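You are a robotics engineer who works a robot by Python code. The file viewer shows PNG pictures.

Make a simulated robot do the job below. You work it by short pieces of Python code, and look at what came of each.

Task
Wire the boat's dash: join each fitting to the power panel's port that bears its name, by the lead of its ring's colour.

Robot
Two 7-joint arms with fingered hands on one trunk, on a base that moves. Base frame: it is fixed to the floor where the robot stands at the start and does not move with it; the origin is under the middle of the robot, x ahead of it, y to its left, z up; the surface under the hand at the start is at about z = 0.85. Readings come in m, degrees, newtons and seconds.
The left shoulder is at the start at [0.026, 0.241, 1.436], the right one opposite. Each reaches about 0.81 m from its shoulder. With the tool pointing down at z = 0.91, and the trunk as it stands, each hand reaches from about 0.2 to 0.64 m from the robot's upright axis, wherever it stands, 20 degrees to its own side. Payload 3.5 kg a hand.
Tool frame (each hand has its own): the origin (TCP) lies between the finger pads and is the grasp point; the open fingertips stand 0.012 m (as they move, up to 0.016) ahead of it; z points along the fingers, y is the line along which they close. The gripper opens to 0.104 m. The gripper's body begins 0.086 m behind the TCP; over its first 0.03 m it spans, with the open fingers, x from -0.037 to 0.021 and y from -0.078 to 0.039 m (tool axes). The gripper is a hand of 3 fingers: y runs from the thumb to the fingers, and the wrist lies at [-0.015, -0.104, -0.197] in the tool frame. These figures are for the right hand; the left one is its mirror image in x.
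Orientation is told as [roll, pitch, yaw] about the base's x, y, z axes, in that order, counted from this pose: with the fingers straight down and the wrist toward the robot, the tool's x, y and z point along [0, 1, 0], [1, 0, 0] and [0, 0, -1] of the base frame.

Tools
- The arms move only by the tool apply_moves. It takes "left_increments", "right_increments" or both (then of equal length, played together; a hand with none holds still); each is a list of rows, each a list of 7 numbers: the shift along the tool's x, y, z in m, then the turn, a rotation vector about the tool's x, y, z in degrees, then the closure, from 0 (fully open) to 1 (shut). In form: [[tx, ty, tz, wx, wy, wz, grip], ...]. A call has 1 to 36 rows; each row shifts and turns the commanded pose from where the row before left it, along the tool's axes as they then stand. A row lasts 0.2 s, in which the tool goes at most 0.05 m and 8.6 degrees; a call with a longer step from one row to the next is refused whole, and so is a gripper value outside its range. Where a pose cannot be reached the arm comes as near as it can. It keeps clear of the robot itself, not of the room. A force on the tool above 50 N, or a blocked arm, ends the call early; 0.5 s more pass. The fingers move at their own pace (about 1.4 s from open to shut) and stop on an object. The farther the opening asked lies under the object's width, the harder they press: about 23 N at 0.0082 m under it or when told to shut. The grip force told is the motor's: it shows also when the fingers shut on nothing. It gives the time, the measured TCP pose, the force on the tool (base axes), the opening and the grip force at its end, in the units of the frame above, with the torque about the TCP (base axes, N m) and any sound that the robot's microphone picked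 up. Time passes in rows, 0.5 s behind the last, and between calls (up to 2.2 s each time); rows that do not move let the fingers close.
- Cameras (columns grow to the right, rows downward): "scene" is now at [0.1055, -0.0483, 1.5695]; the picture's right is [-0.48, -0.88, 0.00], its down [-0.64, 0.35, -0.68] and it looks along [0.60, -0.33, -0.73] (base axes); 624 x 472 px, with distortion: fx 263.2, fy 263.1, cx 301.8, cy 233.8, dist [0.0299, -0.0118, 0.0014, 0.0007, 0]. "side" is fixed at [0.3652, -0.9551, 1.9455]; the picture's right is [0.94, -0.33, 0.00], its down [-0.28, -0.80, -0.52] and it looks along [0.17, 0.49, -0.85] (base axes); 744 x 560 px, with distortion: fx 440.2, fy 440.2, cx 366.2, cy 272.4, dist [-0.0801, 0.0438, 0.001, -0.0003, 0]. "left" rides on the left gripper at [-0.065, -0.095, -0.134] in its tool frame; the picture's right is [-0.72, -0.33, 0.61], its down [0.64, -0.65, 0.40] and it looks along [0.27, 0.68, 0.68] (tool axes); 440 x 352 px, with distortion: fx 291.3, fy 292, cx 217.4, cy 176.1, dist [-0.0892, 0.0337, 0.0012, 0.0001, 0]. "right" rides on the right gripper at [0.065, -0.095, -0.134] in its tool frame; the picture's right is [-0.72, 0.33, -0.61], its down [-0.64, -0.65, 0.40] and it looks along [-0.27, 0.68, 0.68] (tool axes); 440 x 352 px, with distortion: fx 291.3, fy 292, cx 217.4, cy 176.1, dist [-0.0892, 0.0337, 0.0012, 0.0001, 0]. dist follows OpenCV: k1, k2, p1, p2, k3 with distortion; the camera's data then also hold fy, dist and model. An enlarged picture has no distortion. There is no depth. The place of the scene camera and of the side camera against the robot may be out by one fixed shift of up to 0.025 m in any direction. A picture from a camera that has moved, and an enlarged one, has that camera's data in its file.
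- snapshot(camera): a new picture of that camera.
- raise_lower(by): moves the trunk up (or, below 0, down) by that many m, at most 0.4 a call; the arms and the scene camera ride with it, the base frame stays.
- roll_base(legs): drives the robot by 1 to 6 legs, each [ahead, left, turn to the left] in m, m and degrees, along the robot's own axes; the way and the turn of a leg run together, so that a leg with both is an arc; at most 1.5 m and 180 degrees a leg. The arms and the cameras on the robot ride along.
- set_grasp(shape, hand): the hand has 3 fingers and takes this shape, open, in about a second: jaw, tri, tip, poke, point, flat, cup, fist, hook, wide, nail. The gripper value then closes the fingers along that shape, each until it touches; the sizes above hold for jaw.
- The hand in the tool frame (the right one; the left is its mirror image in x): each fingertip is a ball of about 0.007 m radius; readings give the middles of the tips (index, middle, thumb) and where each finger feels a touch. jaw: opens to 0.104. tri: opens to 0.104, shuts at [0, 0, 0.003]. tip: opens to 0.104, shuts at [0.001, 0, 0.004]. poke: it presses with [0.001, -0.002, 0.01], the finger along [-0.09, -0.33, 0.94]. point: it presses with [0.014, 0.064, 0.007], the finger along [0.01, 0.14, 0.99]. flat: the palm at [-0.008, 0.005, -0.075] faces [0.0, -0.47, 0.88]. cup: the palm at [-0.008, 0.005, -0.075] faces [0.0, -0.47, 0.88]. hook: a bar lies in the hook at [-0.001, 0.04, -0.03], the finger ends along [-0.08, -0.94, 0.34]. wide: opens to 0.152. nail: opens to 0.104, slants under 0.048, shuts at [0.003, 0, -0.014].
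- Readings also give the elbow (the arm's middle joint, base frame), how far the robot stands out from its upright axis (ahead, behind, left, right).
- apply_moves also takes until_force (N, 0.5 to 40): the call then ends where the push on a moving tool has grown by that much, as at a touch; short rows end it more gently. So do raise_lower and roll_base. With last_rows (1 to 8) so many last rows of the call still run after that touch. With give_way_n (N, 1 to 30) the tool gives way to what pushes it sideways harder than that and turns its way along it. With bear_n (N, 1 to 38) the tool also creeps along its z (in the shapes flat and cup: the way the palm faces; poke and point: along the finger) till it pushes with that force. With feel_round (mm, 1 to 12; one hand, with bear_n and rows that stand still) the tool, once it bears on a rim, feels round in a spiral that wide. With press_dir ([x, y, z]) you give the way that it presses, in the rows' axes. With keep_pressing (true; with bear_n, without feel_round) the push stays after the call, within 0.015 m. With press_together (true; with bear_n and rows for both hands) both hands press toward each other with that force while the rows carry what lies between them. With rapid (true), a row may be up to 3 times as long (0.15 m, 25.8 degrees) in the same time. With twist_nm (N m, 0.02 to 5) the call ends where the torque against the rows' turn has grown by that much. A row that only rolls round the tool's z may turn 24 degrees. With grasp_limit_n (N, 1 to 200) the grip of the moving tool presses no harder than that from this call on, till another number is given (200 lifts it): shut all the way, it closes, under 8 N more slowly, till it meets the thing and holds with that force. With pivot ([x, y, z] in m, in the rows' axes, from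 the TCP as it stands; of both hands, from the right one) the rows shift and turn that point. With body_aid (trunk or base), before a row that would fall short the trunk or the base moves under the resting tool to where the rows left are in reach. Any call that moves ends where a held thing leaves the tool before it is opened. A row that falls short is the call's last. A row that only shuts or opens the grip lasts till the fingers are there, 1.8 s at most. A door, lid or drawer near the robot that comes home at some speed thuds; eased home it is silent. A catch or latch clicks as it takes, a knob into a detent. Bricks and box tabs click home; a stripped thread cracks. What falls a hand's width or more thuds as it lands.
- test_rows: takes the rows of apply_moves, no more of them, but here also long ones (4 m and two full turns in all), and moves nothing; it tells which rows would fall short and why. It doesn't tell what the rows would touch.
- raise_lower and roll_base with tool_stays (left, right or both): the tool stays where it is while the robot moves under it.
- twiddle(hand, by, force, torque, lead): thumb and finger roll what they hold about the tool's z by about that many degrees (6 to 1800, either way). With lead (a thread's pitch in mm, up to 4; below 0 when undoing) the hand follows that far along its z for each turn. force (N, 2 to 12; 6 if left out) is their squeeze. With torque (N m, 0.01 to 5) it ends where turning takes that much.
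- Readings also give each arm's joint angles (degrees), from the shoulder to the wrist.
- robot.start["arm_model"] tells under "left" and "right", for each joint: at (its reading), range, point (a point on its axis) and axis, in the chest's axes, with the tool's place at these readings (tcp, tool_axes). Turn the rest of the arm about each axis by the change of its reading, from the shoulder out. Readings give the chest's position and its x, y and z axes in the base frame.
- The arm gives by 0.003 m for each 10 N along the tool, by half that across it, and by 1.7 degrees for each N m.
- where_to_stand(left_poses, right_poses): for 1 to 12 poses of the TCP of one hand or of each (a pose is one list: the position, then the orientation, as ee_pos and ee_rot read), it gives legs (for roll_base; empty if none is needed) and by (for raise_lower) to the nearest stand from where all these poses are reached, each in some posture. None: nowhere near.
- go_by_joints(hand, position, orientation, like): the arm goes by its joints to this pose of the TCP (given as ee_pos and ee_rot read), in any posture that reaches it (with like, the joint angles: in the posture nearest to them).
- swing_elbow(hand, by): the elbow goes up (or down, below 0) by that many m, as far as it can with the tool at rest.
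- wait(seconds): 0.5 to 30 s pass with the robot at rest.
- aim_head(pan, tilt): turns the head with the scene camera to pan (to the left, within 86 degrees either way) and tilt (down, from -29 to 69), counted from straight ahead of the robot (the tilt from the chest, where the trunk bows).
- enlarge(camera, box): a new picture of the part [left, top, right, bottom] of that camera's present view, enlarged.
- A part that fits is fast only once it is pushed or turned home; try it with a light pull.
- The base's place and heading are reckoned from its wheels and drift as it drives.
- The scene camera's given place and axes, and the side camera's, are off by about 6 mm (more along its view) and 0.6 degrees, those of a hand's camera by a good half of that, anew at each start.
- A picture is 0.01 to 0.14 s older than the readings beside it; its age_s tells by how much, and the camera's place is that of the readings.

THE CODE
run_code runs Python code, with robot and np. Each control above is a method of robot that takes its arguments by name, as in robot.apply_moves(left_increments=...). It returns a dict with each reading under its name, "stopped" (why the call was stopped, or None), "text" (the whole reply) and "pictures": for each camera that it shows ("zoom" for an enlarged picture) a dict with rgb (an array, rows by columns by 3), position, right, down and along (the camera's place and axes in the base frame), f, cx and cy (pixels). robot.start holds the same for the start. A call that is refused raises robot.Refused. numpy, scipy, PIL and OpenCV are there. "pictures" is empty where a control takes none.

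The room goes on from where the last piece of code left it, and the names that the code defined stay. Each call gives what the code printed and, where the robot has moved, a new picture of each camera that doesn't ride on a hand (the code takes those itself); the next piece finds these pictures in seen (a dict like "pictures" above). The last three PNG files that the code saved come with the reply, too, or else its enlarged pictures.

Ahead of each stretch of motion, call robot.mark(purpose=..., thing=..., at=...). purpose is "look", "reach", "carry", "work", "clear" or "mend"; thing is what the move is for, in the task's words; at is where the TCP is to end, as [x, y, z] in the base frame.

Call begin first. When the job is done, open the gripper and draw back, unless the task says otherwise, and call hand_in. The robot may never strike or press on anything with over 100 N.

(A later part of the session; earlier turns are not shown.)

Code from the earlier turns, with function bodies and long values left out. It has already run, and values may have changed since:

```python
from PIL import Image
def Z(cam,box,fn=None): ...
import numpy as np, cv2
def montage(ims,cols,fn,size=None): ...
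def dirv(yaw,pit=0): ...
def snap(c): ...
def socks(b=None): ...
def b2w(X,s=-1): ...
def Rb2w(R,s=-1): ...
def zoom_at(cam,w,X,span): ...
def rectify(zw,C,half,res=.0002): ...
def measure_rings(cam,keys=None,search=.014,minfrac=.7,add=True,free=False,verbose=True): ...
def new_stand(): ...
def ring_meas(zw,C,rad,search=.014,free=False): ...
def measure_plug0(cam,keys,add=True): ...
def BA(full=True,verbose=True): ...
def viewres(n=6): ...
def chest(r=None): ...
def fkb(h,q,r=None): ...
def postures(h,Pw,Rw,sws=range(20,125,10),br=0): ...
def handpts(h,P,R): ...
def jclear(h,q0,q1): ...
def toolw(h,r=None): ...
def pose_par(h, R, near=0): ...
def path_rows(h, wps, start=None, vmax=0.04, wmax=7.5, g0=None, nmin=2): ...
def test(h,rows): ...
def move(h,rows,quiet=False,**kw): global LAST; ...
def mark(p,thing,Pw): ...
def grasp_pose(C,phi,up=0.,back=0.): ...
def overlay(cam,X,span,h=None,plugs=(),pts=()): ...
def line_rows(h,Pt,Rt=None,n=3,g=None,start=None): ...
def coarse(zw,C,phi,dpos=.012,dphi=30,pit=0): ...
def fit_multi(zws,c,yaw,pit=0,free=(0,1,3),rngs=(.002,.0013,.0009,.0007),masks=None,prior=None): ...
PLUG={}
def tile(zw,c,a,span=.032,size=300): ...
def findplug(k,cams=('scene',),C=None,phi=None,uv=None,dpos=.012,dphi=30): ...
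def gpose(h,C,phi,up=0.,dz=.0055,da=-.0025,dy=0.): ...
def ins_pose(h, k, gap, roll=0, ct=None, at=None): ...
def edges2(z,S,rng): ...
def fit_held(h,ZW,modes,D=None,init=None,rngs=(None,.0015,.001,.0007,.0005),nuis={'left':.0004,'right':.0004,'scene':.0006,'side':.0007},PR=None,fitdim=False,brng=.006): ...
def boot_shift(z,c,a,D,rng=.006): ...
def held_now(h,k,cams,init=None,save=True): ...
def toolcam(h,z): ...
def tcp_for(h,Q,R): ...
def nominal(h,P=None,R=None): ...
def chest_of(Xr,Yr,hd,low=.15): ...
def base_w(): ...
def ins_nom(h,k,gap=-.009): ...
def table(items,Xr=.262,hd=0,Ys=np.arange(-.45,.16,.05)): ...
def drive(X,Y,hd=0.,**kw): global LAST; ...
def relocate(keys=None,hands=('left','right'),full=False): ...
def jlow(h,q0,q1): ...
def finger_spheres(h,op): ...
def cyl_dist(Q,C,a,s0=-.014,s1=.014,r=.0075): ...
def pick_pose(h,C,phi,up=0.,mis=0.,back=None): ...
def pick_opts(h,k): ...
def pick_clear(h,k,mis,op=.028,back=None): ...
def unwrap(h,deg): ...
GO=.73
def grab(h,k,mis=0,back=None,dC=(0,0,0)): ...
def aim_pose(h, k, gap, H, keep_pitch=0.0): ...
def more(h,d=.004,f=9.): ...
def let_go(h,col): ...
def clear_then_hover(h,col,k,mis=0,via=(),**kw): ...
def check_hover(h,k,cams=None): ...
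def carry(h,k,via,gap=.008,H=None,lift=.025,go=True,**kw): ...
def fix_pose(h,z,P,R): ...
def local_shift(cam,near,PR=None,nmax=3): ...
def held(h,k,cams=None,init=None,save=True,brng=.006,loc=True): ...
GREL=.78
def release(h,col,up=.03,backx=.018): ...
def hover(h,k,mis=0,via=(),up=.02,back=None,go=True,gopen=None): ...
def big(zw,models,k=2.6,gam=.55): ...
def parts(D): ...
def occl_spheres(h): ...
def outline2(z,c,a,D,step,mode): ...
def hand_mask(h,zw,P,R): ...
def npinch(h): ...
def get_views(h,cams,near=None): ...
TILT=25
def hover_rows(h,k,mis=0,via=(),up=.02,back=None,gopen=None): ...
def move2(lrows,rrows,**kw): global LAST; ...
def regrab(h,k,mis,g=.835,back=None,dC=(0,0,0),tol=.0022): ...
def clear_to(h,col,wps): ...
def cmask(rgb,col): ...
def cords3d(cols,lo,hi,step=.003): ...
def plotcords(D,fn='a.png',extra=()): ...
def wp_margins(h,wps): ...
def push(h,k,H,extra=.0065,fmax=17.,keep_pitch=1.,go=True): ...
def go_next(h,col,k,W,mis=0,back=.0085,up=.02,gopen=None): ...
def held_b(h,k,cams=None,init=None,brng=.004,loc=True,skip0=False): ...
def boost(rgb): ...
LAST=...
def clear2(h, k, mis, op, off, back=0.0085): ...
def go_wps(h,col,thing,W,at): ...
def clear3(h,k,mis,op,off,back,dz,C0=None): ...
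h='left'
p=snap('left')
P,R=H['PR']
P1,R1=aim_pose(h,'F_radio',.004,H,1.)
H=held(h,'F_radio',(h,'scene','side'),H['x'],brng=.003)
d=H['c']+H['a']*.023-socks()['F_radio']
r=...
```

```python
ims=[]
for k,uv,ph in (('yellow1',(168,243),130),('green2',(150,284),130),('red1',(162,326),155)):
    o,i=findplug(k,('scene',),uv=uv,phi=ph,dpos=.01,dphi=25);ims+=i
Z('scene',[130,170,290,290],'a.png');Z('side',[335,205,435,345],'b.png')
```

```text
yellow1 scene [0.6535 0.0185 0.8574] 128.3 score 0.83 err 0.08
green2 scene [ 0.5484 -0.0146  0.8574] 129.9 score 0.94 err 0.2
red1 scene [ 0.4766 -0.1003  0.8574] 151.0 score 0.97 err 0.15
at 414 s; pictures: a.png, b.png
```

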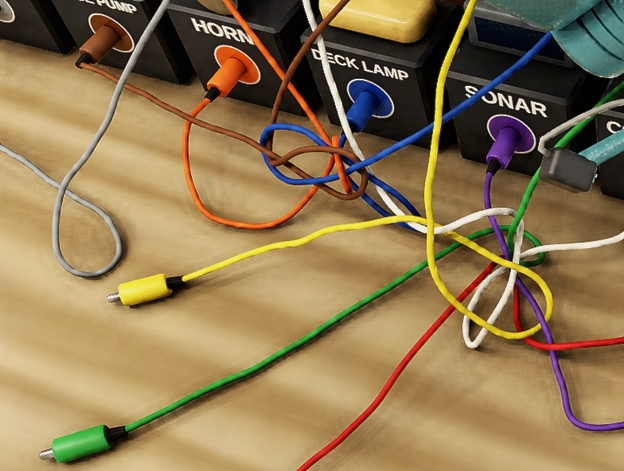

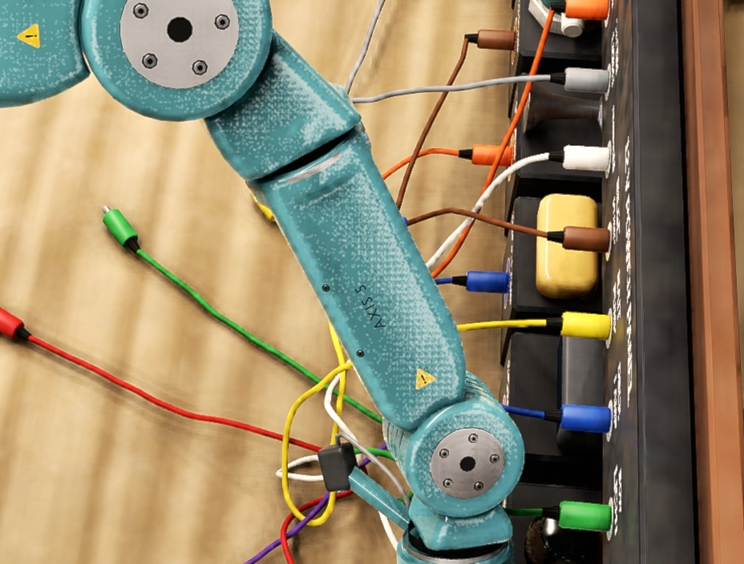

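```python
h='left';k='yellow1';C,ph=PLUG[k];mis=-10;bk=.008
G1,_=pick_pose(h,C,ph,.02,mis,bk);phd=np.degrees(ph)+mis
W=[[.735,-.385,.945,0,16,0,GREL],[.665,-.26,.99,22,10,0,.76],[.63,-.08,.985,70,12,0,.74],[*(G1+[-.012,0,.045]),phd-5,22,0,GO],[*G1,phd,TILT,0,GO]]
print(wp_margins(h,W))
r=go_wps(h,'red','yellow lead',W,pick_pose(h,C,ph,0,mis,bk)[0])
if r:
    dC=check_hover(h,k,(h,'side','scene'))
    Z('scene',[130,150,410,340],'b.png');Image.fromarray(overlay(h,C,.2,h,[(C,dirv(ph))])).save('c.png')
```

```text
[37, 13, 7, 23, 33]
23 rows: left hand would fall short: row 19, 20, 21, 22, 23 (row 19: joint 5, 7 at its end (1 is at the shoulder); short by 0.01 m and 4.0 degrees; another posture of the arm reaches the last pose; with body_aid the robot looks for a place from which the rows are in reach)
at 414 s; pictures: scene, side
```

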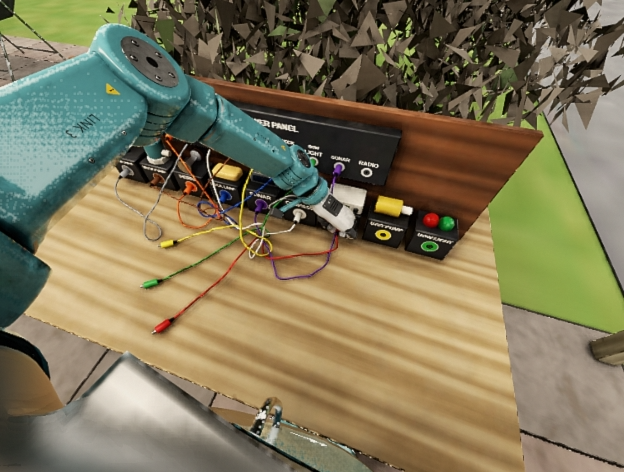

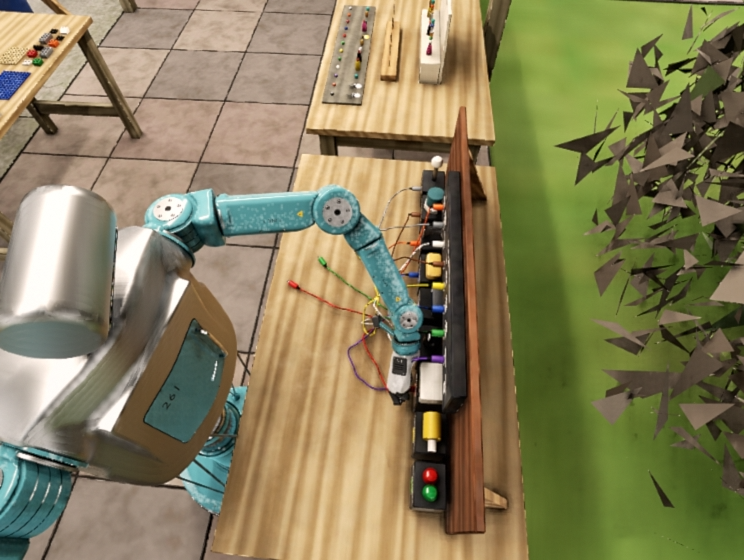

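```python
pre,v0=release(h,'red');print(np.round(v0,3))
tail=[[*(G1+[-.012,0,.045]),phd-5,22,0,GO],[*G1,phd,TILT,0,GO]]
cands={}
for t1,t2,t3 in ((20,20,20),(25,25,22),(12,5,10),(20,14,14)):
  for p1,p2,p3 in ((0,22,70),(10,45,85),(-10,5,55),(20,60,95)):
    for z in (.975,1.0):
        W=[[.735,-.385,.945,p1,t1,0,GREL],[.67,-.26,z,p2,t2,0,.76],[.635,-.08,z-.005,p3,t3,0,.74]]+tail
        t=robot.test_rows(left_increments=path_rows(h,[v0]+W))['text'].split('\n')[0]
        print((t1,t2,t3),(p1,p2,p3),z,t[:110]);cands[(t1,t2,t3,p1,p2,p3,z)]=W
```

```text
[  0.792  -0.385   0.909 -12.682  18.729  -0.451   0.78 ]
(20, 20, 20) (0, 22, 70) 0.975 left hand would fall short: row 18, 19, 20, 21, 22, 23 (row 18: joint 5, 7 at its end (1 is at the shoulder); 
(20, 20, 20) (0, 22, 70) 1.0 left hand would fall short: row 19, 20, 21, 22, 23 (row 19: joint 5, 7 at its end (1 is at the shoulder); shor
(20, 20, 20) (10, 45, 85) 0.975 every row is in reach
(20, 20, 20) (10, 45, 85) 1.0 left hand would fall short: row 12, 13 (row 12: joint 4 at its end (1 is at the shoulder); short by 0.023 m an
(20, 20, 20) (-10, 5, 55) 0.975 left hand would fall short: row 19, 20, 21, 22, 23, 24, 25 (row 19: joint 2, 3, 7 at its end (1 is at the shou
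(20, 20, 20) (-10, 5, 55) 1.0 left hand would fall short: row 19, 20, 21, 22, 23, 24, 25 (row 19: joint 2, 7 at its end (1 is at the shoulde
(20, 20, 20) (20, 60, 95) 0.975 every row is in reach
(20, 20, 20) (20, 60, 95) 1.0 left hand would fall short: row 13, 14 (row 13: joint 4 at its end (1 is at the shoulder); short by 0.02 m and
(25, 25, 22) (0, 22, 70) 0.975 every row is in reach
(25, 25, 22) (0, 22, 70) 1.0 every row is in reach
(25, 25, 22) (10, 45, 85) 0.975 left hand would fall short: row 13 (row 13: joint 4 at its end (1 is at the shoulder); short by 0.036 m and 7.
(25, 25, 22) (10, 45, 85) 1.0 left hand would fall short: row 11, 12 (row 11: joint 4 at its end (1 is at the shoulder); short by 0.016 m an
(25, 25, 22) (-10, 5, 55) 0.975 every row is in reach
(25, 25, 22) (-10, 5, 55) 1.0 every row is in reach
(25, 25, 22) (20, 60, 95) 0.975 every row is in reach
(25, 25, 22) (20, 60, 95) 1.0 left hand would fall short: row 13, 14 (row 13: joint 4 at its end (1 is at the shoulder); short by 0.008 m an
(12, 5, 10) (0, 22, 70) 0.975 left hand would fall short: row 19, 20, 21, 22, 23 (row 19: joint 5, 7 at its end (1 is at the shoulder); shor
(12, 5, 10) (0, 22, 70) 1.0 left hand would fall short: row 11, 12, 13, 14, 15, 16, 17, 18, 19, 20, 21, 22, 23 (row 11: joint 3, 7 at its 
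(12, 5, 10) (10, 45, 85) 0.975 left hand would fall short: row 18, 19, 20, 21, 22 (row 18: joint 5, 7 at its end (1 is at the shoulder); shor
(12, 5, 10) (10, 45, 85) 1.0 left hand would fall short: row 18, 19, 20, 21, 22 (row 18: joint 5, 7 at its end (1 is at the shoulder); shor
(12, 5, 10) (-10, 5, 55) 0.975 left hand would fall short: row 19, 20, 21, 22, 23, 24, 25 (row 19: joint 2, 7 at its end (1 is at the shoulde
(12, 5, 10) (-10, 5, 55) 1.0 left hand would fall short: row 19, 20, 21, 22, 23, 24, 25 (row 19: joint 2, 7 at its end (1 is at the shoulde
(12, 5, 10) (20, 60, 95) 0.975 left hand would fall short: row 17, 18, 19, 20, 21, 22 (row 17: joint 5, 7 at its end (1 is at the shoulder); 
(12, 5, 10) (20, 60, 95) 1.0 left hand would fall short: row 18, 19, 20, 21, 22, 23 (row 18: joint 5, 7 at its end (1 is at the shoulder); 
(20, 14, 14) (0, 22, 70) 0.975 left hand would fall short: row 19, 20, 21, 22, 23 (row 19: joint 5, 7 at its end (1 is at the shoulder); shor
(20, 14, 14) (0, 22, 70) 1.0 left hand would fall short: row 19, 20, 21, 22, 23 (row 19: joint 5, 7 at its end (1 is at the shoulder); shor
(20, 14, 14) (10, 45, 85) 0.975 every row is in reach
(20, 14, 14) (10, 45, 85) 1.0 every row is in reach
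(20, 14, 14) (-10, 5, 55) 0.975 left hand would fall short: row 19, 20, 21, 22, 23, 24, 25 (row 19: joint 2, 7 at its end (1 is at the shoulde
(20, 14, 14) (-10, 5, 55) 1.0 left hand would fall short: row 19, 20, 21, 22, 23, 24, 25 (row 19: joint 2, 7 at its end (1 is at the shoulde
(20, 14, 14) (20, 60, 95) 0.975 every row is in reach
(20, 14, 14) (20, 60, 95) 1.0 left hand would fall short: row 14, 15 (row 14: joint 4 at its end (1 is at the shoulder); short by 0.012 m an
at 414 s; pictures: scene, side
```

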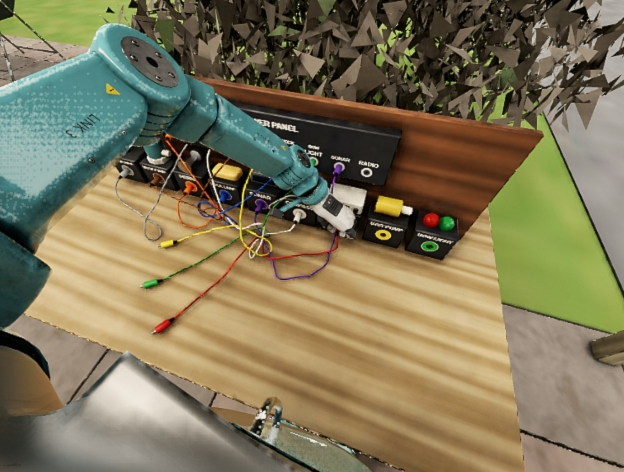

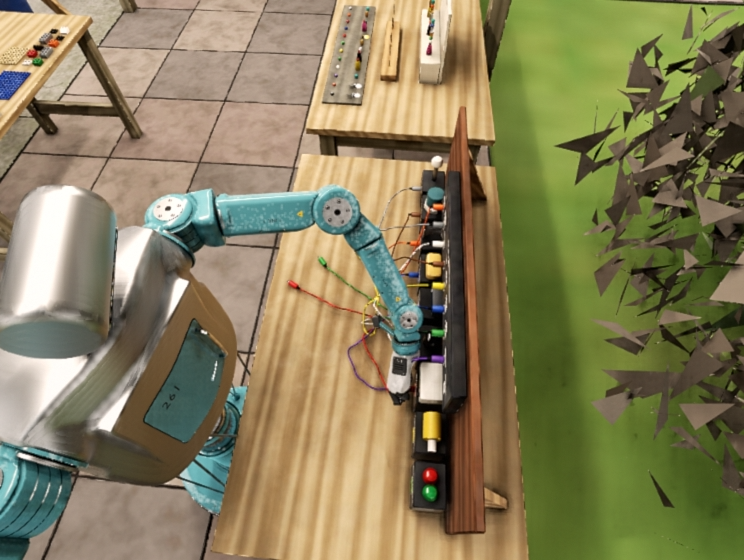

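```python
def go_wps(h,col,thing,W,at):
    pre,v0=release(h,col);WW=[v0]+[list(w) for w in W]
    if not test(h,path_rows(h,WW)): return None
    mark('clear',col+' lead',v0[:3]);move(h,pre,quiet=True)
    rows=path_rows(h,WW)
    if not test(h,rows): return None
    mark('reach',thing,at);r=move(h,rows);print('err',np.round((toolw(h)[0]-W[-1][:3])*1000,1),'elbow',np.round(b2w(np.array(r[h+'_elbow'])),3));return r
W=[[.735,-.385,.945,14,24,0,GREL],[.675,-.26,.98,44,17,0,.76],[.64,-.08,.975,82,14,0,.74]]+tail
print(wp_margins(h,W))
r=go_wps(h,'red','yellow lead',W,pick_pose(h,C,ph,0,mis,bk)[0])
if r:
    dC=check_hover(h,k,(h,'side','scene'))
    Z('scene',[130,150,410,340],'b.png');Image.fromarray(overlay(h,C,.2,h,[(C,dirv(ph))])).save('c.png')
```

```text
[27, 6, 6, 23, 33]
22 rows: every row is in reach
22 rows: every row is in reach
t 420.8 stopped None
left [0.5964, -0.2627, 0.8657] [25.1, -0.2, 3.7] F [-0.2, 0.2, 0.2] open 0.0273 gf 0.1 q [83.8, 77.8, -127.4, 111.9, 22.7, -72.6, 96.0]
  * left joints allow a turn about the tool's z of : [220.0, -110.0]
err [ 0.9  0.5 -0.7] elbow [0.465 0.045 1.246]
yellow1 left [0.6533 0.0155 0.8574] 127.3 score 0.57 err 0.14
yellow1 side [0.6542 0.014  0.8574] 121.3 score 0.31 err 0.47
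yellow1 scene [0.6524 0.0173 0.8574] 120.1 score 0.44 err 0.46
hand cam - planned [-0.1 -3.   0. ] -1.0
at 421 s; pictures: scene, side, a.png, b.png, c.png
```

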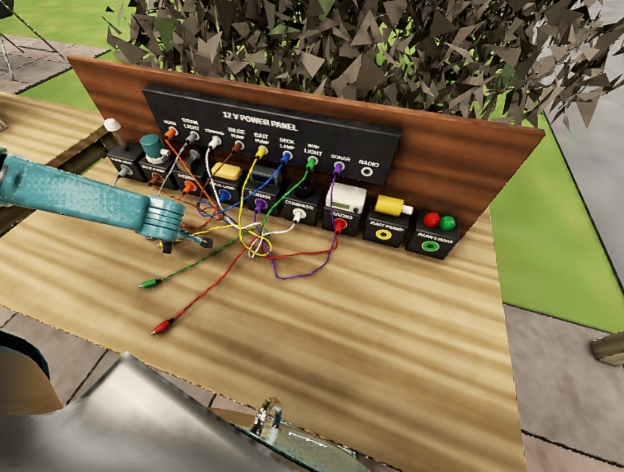

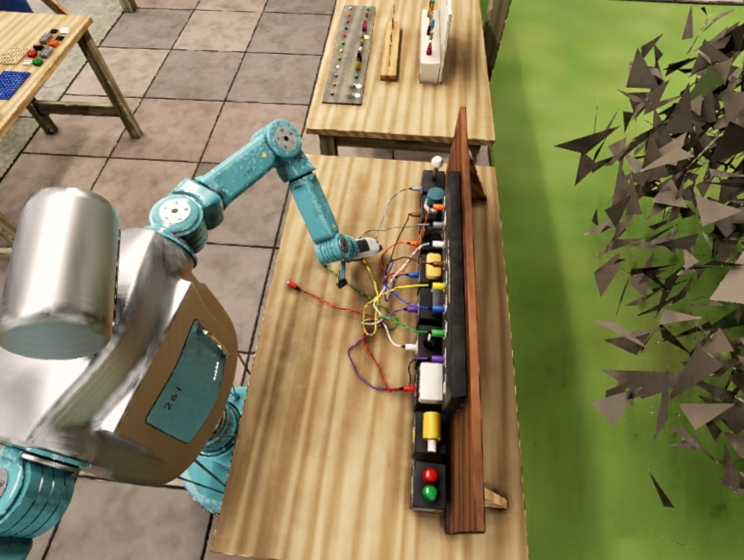

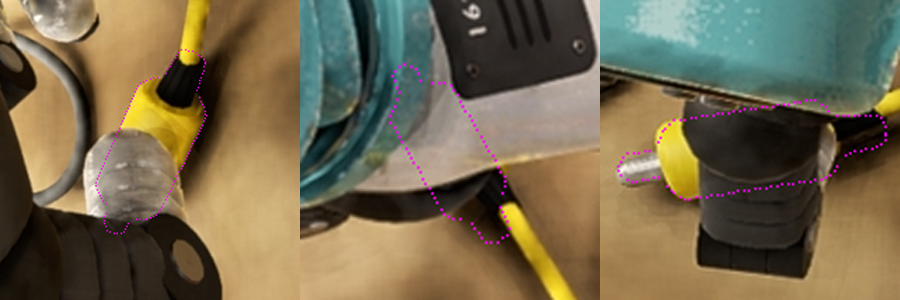

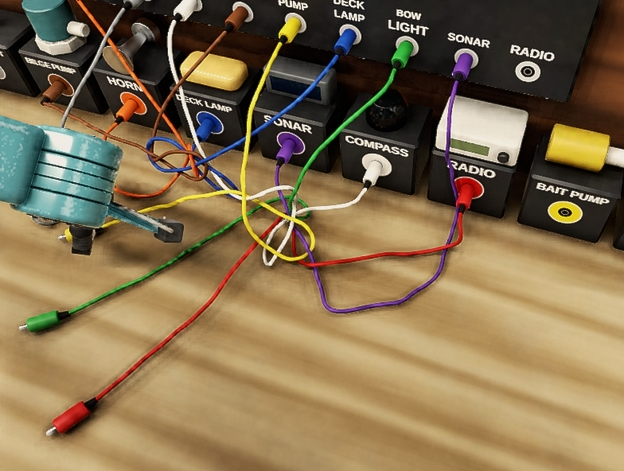

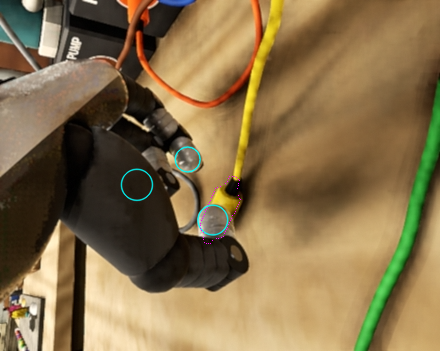

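```python
r=grab(h,k,mis,back=bk,dC=dC*.8)
if r and r[h+'_opening']>.005:
    H0=held(h,None);print(np.round(H0['x'],4))
    V=[[.64,-.085,.965,82,15,0,1],[.675,-.27,.98,44,16,0,1],[.705,-.445,.935,14,20,0,1],[.755,-.49,.892,2,22,0,1]];print(wp_margins(h,V))
    carry(h,'F_bait',via=V,H=H0,vmax=.028,go=False,lift=.03)
```

```text
touch [[-0.0064, 0.0179, -0.0059], None, None] dz 1.0 err [ 1.6 -1. ] True
t 424.6 stopped None
left [0.5932, -0.2565, 0.8466] [25.0, 0.2, 4.0] F [-0.4, 0.8, -0.5] open 0.0101 gf 10.4 q [74.2, 76.4, -120.9, 108.5, 20.7, -70.8, 97.6]
  * left_touch : [[-0.0027, 0.0066, -0.0138], None, [-0.0024, -0.0079, -0.0128]]
  * left joints allow a turn about the tool's z of : [50.0, -110.0]
held: along,y,up mm [ 8.3 -0.6 -0.5] yaw,pitch [-6.1  1.7] sd [1.1 0.8] tip sd y,z 0.84 0.69 nuis [-0.   0.4]
[ 0.0083 -0.0006 -0.0005 -0.1067  0.0293 -0.      0.0004]
[6, 6, 28, 51]
27 rows: every row is in reach
at 425 s; pictures: scene, side, a.png
```

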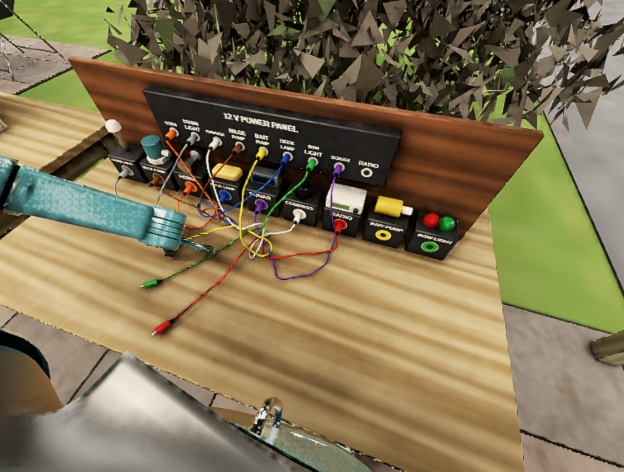

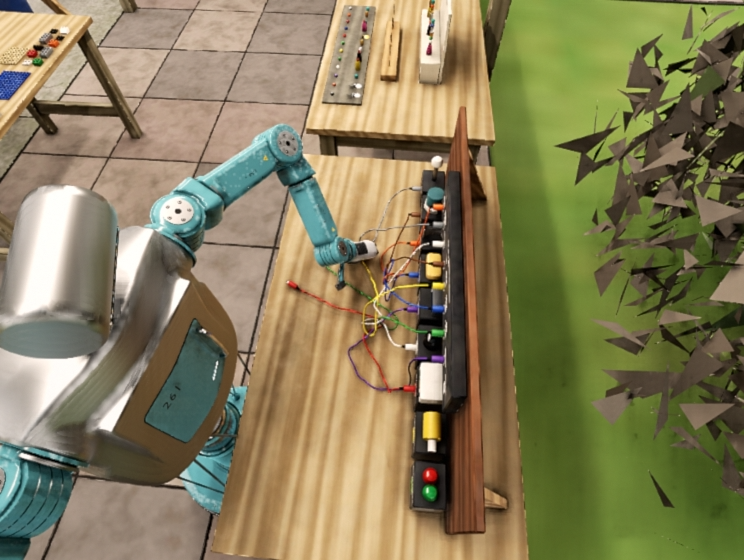

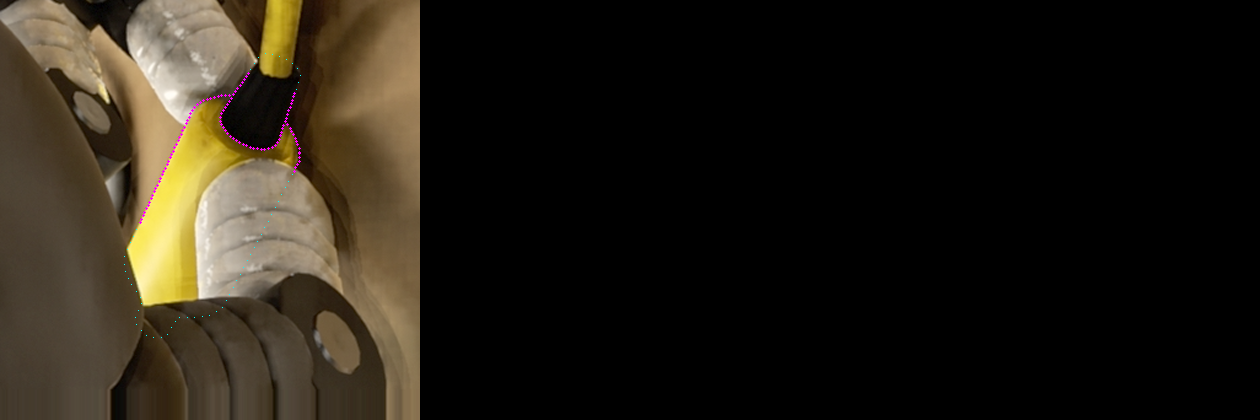

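```python
r=carry(h,'F_bait',via=V,H=H0,vmax=.028,lift=.03)
if r: H=held(h,'F_bait',(h,'scene','side'),H0['x']);z=Z('scene',[130,130,430,355],'b.png');print(np.round(Rb2w(np.array(r[h+'_wrist_force'])),1),r.get('heard'))
```

```text
27 rows: every row is in reach
t 430.5 stopped None
left [0.5098, -0.7764, 0.8772] [20.8, 0.4, -114.5] F [0.4, 1.3, -0.9] open 0.0092 gf 20.8 q [94.7, 14.7, -138.2, 78.5, 66.1, -2.5, 6.6]
  * left_touch : [[-0.0017, 0.0064, -0.0109], None, [-0.0014, -0.008, -0.0136]]
  * left joints allow a turn about the tool's z of : [0.0, 0.0]
   left shift [0. 0. 0.] []
   scene shift [ 0.2  0.2 -0. ] ['F_bow', 'P_radio', 'F_compass']
held: along,y,up mm [ 9.  -0.5 -1. ] yaw,pitch [-1.7  8.4] sd [0.6 0.6] tip sd y,z 0.53 0.63 nuis [ 0.4  0.4  0.7 -0.6]
held: along,y,up mm [ 9.8 -0.1 -1.5] yaw,pitch [-1.4  8.4] sd [0.3 0.4] tip sd y,z 0.35 0.5 nuis [ 0.4  0.2  0.3 -0.5  1.   0.4]
tip-socket mm [-8.4  0.9 -1.7] axis deg [1.2 4. ]
[-0.2  1.3 -0.9] None
at 434 s; pictures: scene, side, a.png, b.png
```

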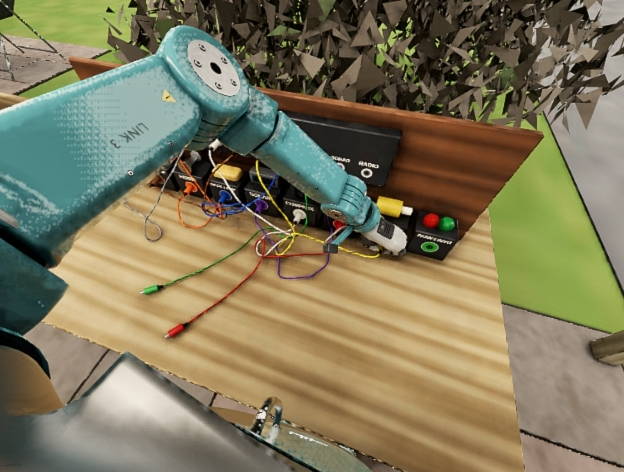

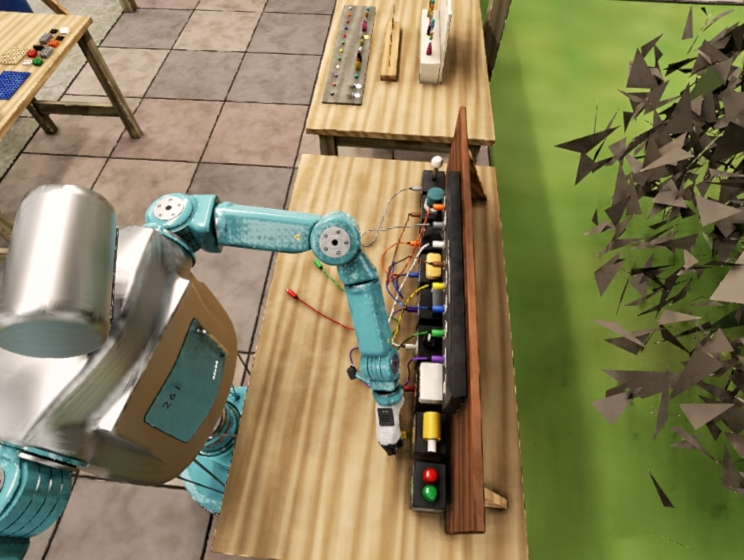

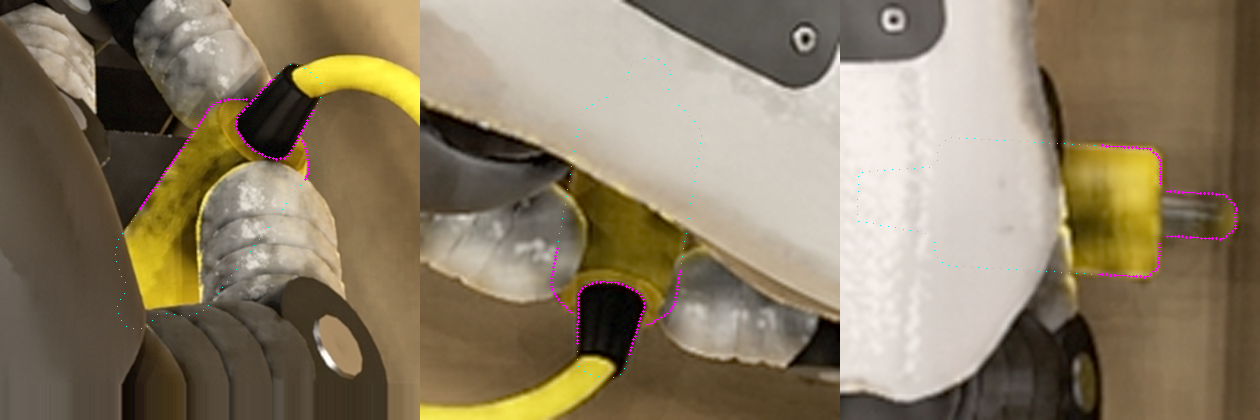

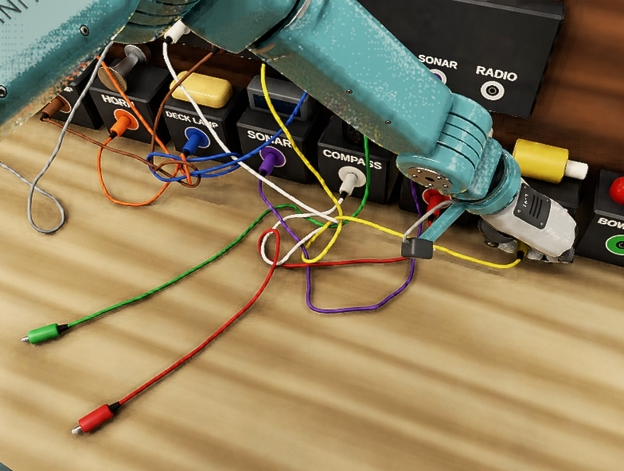

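```python
H['ct']=H['ct']+H['PR'][1].T@np.array([0,-.0002,.0003])
r=push(h,'F_bait',H,extra=.0075)
if r: H2=held(h,'F_bait',(h,'scene','side'),H['x'])
```

```text
11 rows: every row is in reach
t 438.8 stopped None
left [0.5272, -0.7849, 0.8813] [17.7, -0.2, -115.8] F [-8.2, 4.4, -0.8] open 0.0093 gf 22.9 q [97.1, 8.4, -147.5, 69.4, 29.7, 10.4, 52.3]
  * left_touch : [[-0.0019, 0.0051, -0.0109], None, [-0.0047, -0.0098, -0.0136]]
  * left joints allow a turn about the tool's z of : [0.0, -170.0]
F [-9.3  0.6 -0.8] heard None
tip [11.8 -1.   0.2]
   left shift [0. 0. 0.] []
   scene shift [0.2 0.2 0. ] ['F_bow', 'P_radio', 'F_compass']
held: along,y,up mm [ 5.8 -0.6 -1.6] yaw,pitch [-2.4  8.3] sd [0.6 0.6] tip sd y,z 0.53 0.62 nuis [0.1 0.4 0.3 0.1]
held: along,y,up mm [ 5.7 -0.7 -1.6] yaw,pitch [-2.  8.] sd [0.5 0.5] tip sd y,z 0.39 0.52 nuis [ 0.2  0.4  0.3  0.1 -0.  -0.2]
tip-socket mm [ 7.6  0.1 -0.4] axis deg [0.5 0.7]
at 439 s; pictures: scene, side, a.png
```

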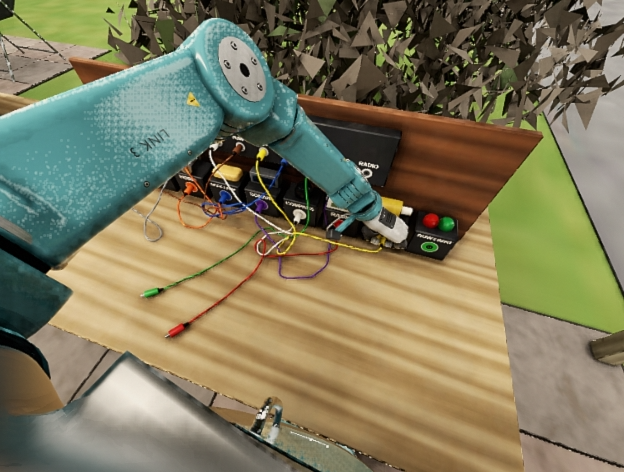

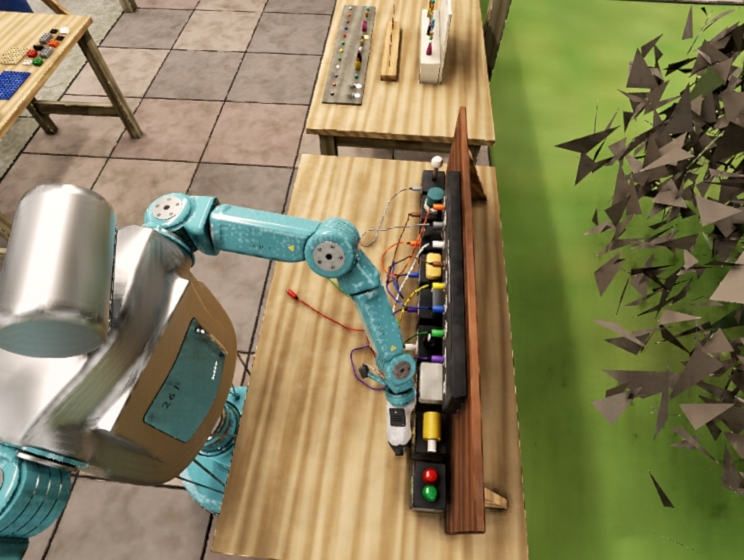

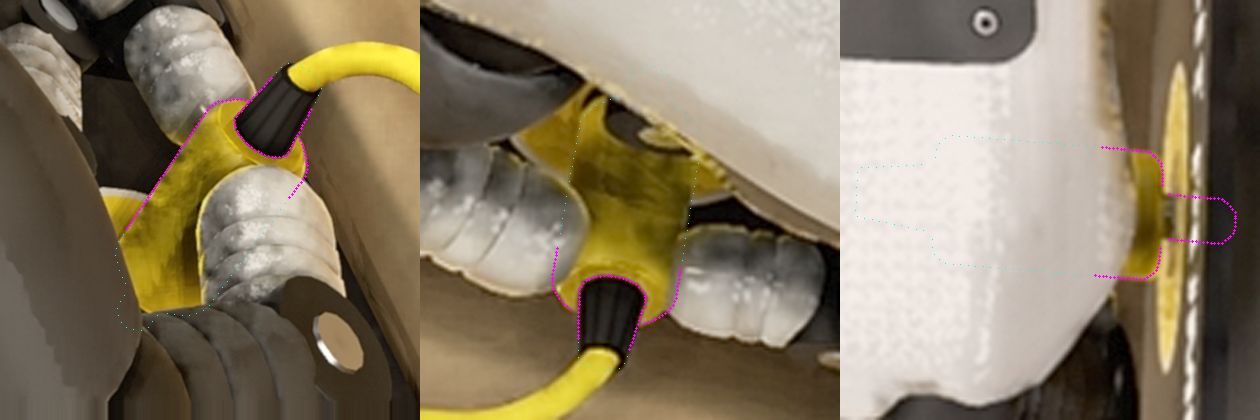

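```python
r=more(h,.0035,8.)
H2=held(h,'F_bait',(h,'scene','side'),H2['x'])
```

```text
t 439.6 stopped None
left [0.5285, -0.7867, 0.8805] [17.6, -0.2, -115.9] F [-11.8, 6.9, 2.0] open 0.0093 gf 22.5 q [96.7, 8.2, -147.4, 68.2, 27.5, 11.3, 54.6]
  * left_touch : [[-0.0021, 0.0048, -0.0122], None, [-0.0049, -0.0097, -0.0124]]
  * left joints allow a turn about the tool's z of : [40.0, -170.0]
  * heard : snap
F [-13.6   1.4   2. ] heard snap
   left shift [0. 0. 0.] []
   scene shift [ 0.2  0.2 -0. ] ['F_bow', 'P_radio', 'F_compass']
held: along,y,up mm [ 5.8 -0.6 -1.6] yaw,pitch [-2.1  7.8] sd [0.6 0.5] tip sd y,z 0.53 0.61 nuis [ 0.3  0.3  0.2 -0.4]
held: along,y,up mm [ 5.9 -0.7 -1.5] yaw,pitch [-2.1  7.9] sd [0.5 0.5] tip sd y,z 0.39 0.51 nuis [ 0.4  0.1  0.3 -0.3  0.5 -0.4]
tip-socket mm [ 8.9 -0.1 -0.7] axis deg [0.6 0.4]
at 440 s; pictures: scene, side, a.png
```

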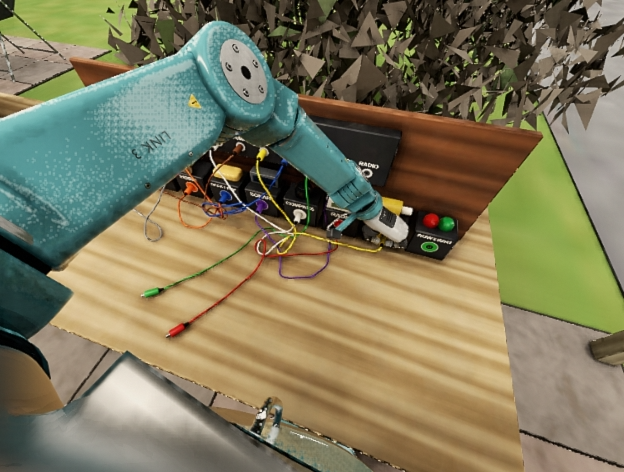

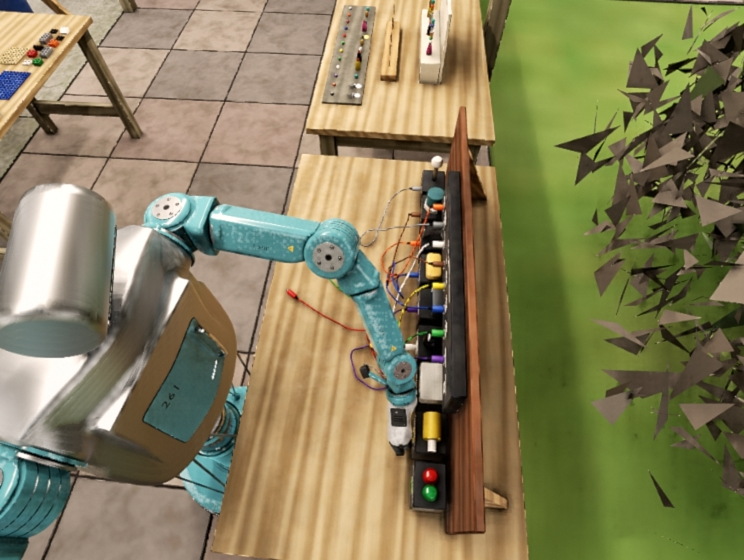

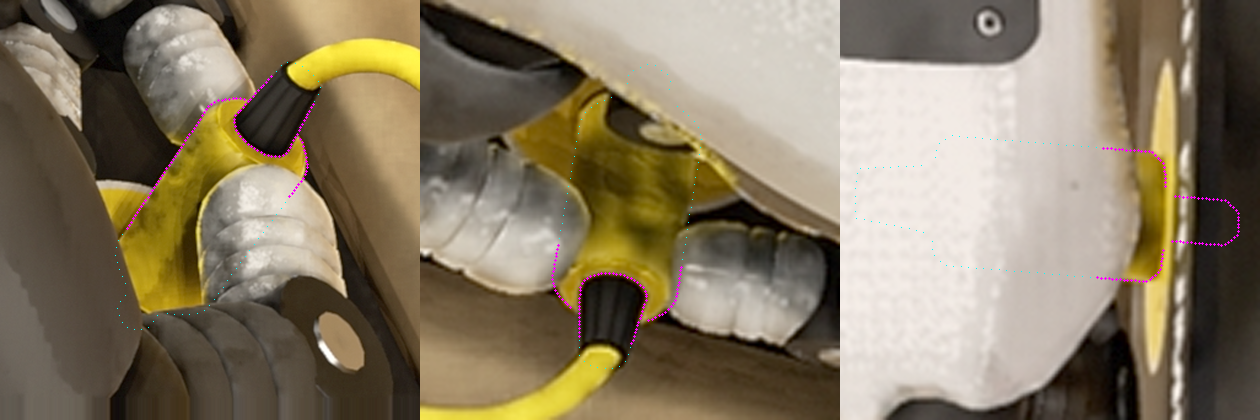

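```python
ims=[]
for k,uv,ph in (('green2',(151,293),130),('red1',(177,330),152)):
    o,i=findplug(k,('scene',),uv=uv,phi=ph,dpos=.01,dphi=25);ims+=i
Z('scene',[235,200,335,285],'a.png');Z('scene',[130,140,400,345],'b.png')
for k in ('green2','red1'): pick_opts('left',k)
```

```text
green2 scene [ 0.5311 -0.029   0.8574] 129.4 score 0.97 err 0.19
red1 scene [ 0.478  -0.1306  0.8574] 145.3 score 0.94 err 0.14
green2 mis -20 clear (58.8, 'red1') margin 14
green2 mis -10 clear (55.0, 'red1') margin 15
green2 mis 0 clear (52.3, 'red1') margin 17
green2 mis 10 clear (51.5, 'red1') margin 19
green2 mis 20 clear (52.0, 'red1') margin 22
red1 mis -20 clear (60.2, 'green2') margin 9
red1 mis -10 clear (52.5, 'green2') margin 10
red1 mis 0 clear (46.6, 'green2') margin 9
red1 mis 10 clear (43.3, 'green2') margin 12
red1 mis 20 clear (43.2, 'green2') margin 9
at 440 s; pictures: a.png, b.png
```

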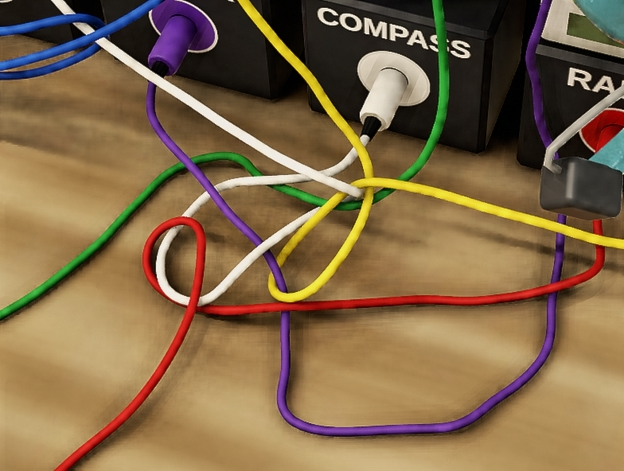

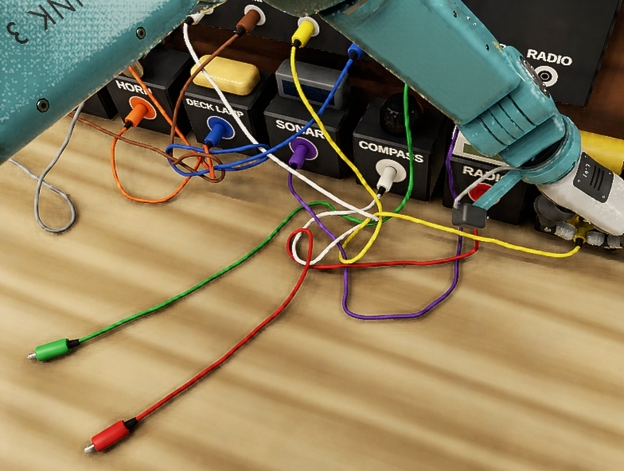

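```python
h='left';k='green2';C,ph=PLUG[k];mis=3;bk=.008
G1,_=pick_pose(h,C,ph,.02,mis,bk);phd=np.degrees(ph)+mis
tail=[[*(G1+[.012,-.004,.035]),phd-8,22,0,GO],[*G1,phd,TILT,0,GO]]
W=[[.735,-.48,.945,14,24,0,GREL],[.675,-.28,.975,46,17,0,.76],[.615,-.08,.955,88,14,0,.74]]+tail
print(wp_margins(h,W))
r=go_wps(h,'yellow','green lead',W,pick_pose(h,C,ph,0,mis,bk)[0])
if r:
    dC=check_hover(h,k,(h,'side','scene'))
    Z('scene',[230,150,470,330],'b.png')
```

```text
[35, 6, 3, 7, 14]
23 rows: every row is in reach
24 rows: every row is in reach
t 446.4 stopped None
left [0.4623, -0.2546, 0.8649] [25.0, 0.0, 17.6] F [0.7, -0.1, 0.2] open 0.0277 gf 0.1 q [72.6, 78.0, -127.5, 130.9, 21.5, -93.6, 120.5]
  * left joints allow a turn about the tool's z of : [280.0, -60.0]
err [-2.  -0.5 -1. ] elbow [0.455 0.05  1.232]
green2 left [ 0.5316 -0.03    0.8574] 130.1 score 0.67 err 0.13
green2 side [ 0.528  -0.0317  0.8574] 124.7 score 0.44 err 0.54
green2 scene [ 0.5316 -0.0266  0.8574] 126.4 score 0.33 err 0.54
hand cam - planned [ 0.5 -0.9  0. ] 0.7
at 446 s; pictures: scene, side, a.png, b.png
```

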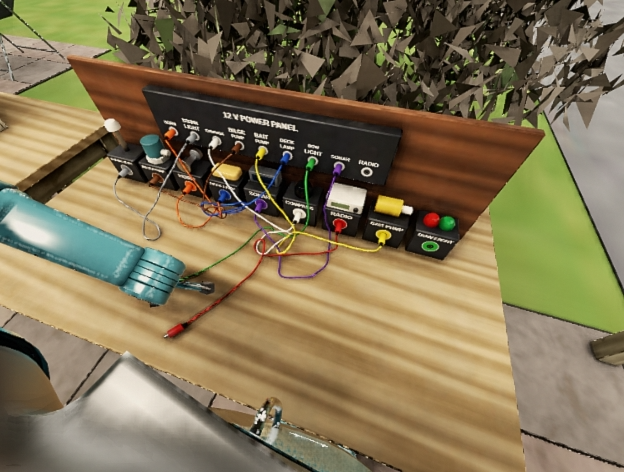

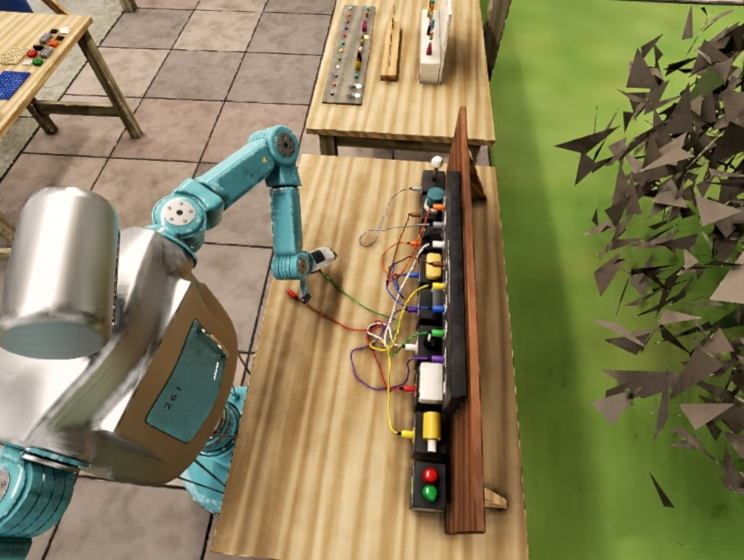

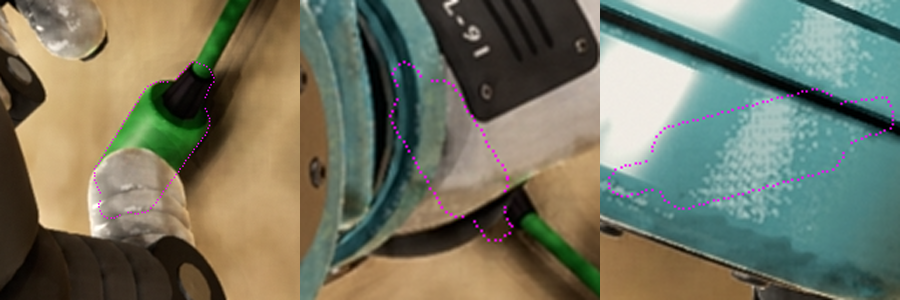

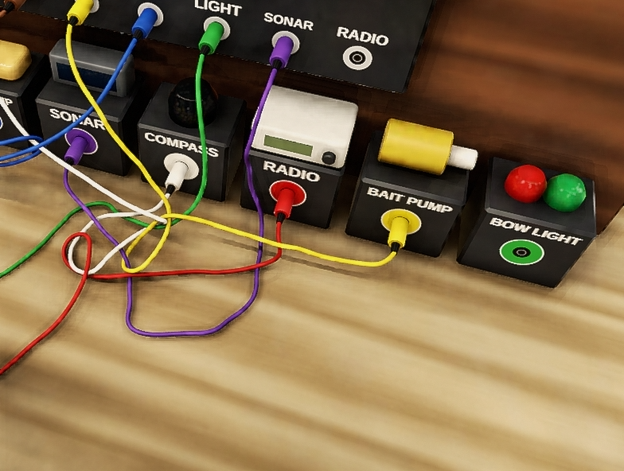

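```python
r=grab(h,k,mis,back=bk,dC=dC*.3)
if r and r[h+'_opening']>.005:
    H0=held(h,None);print(np.round(H0['x'],4))
    V=[[.615,-.08,.95,88,14,0,1],[.675,-.28,.97,46,16,0,1],[.715,-.52,.915,10,21,0,1]]
    carry(h,'F_bow',via=V+[[.755,-.59,.89,2,21,0,1]],H=H0,vmax=.028,go=False)
    if .003<H0['x'][0]<.0105:
        P,R=toolw(h);rows=path_rows(h,[[*(P+[0,0,.025]),phd-4,TILT,0,1]]+V,vmax=.028)
        if test(h,rows):
            r=move(h,rows);print(np.round(Rb2w(np.array(r[h+'_wrist_force'])),1),r.get('heard'));Z('scene',[150,130,450,355],'b.png')
```

```text
touch [[-0.0055, 0.0173, -0.0075], None, None] dz 0.5 err [1.1 2. ] True
t 449.7 stopped None
left [0.4636, -0.2453, 0.8464] [24.9, 0.0, 18.3] F [0.6, 2.3, 4.3] open 0.0112 gf 17.0 q [65.0, 77.4, -122.6, 127.0, 19.6, -91.0, 121.3]
  * left_touch : [[-0.0039, 0.0089, -0.0111], None, [-0.0018, -0.0083, -0.0144]]
  * left joints allow a turn about the tool's z of : [80.0, -60.0]
held: along,y,up mm [3.7 0.3 0.1] yaw,pitch [ 8.4 -0.7] sd [0.6 0.6] tip sd y,z 0.52 0.53 nuis [-0.1  0. ]
[ 0.0037  0.0003  0.0001  0.1466 -0.0115 -0.0001  0.    ]
30 rows: every row is in reach
26 rows: every row is in reach
t 455.9 stopped None
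left [0.4237, -0.7689, 0.9155] [21.0, -0.2, -104.5] F [-0.9, 1.5, 0.0] open 0.009 gf 9.6 q [79.7, 25.9, -107.0, 103.3, 33.7, -41.9, 26.6]
  * left_touch : [[-0.0029, 0.0065, -0.0135], None, [-0.0032, -0.0075, -0.015]]
  * left joints allow a turn about the tool's z of : [20.0, -130.0]
[-1.4  1.   0. ] None
at 456 s; pictures: scene, side, a.png, b.png
```

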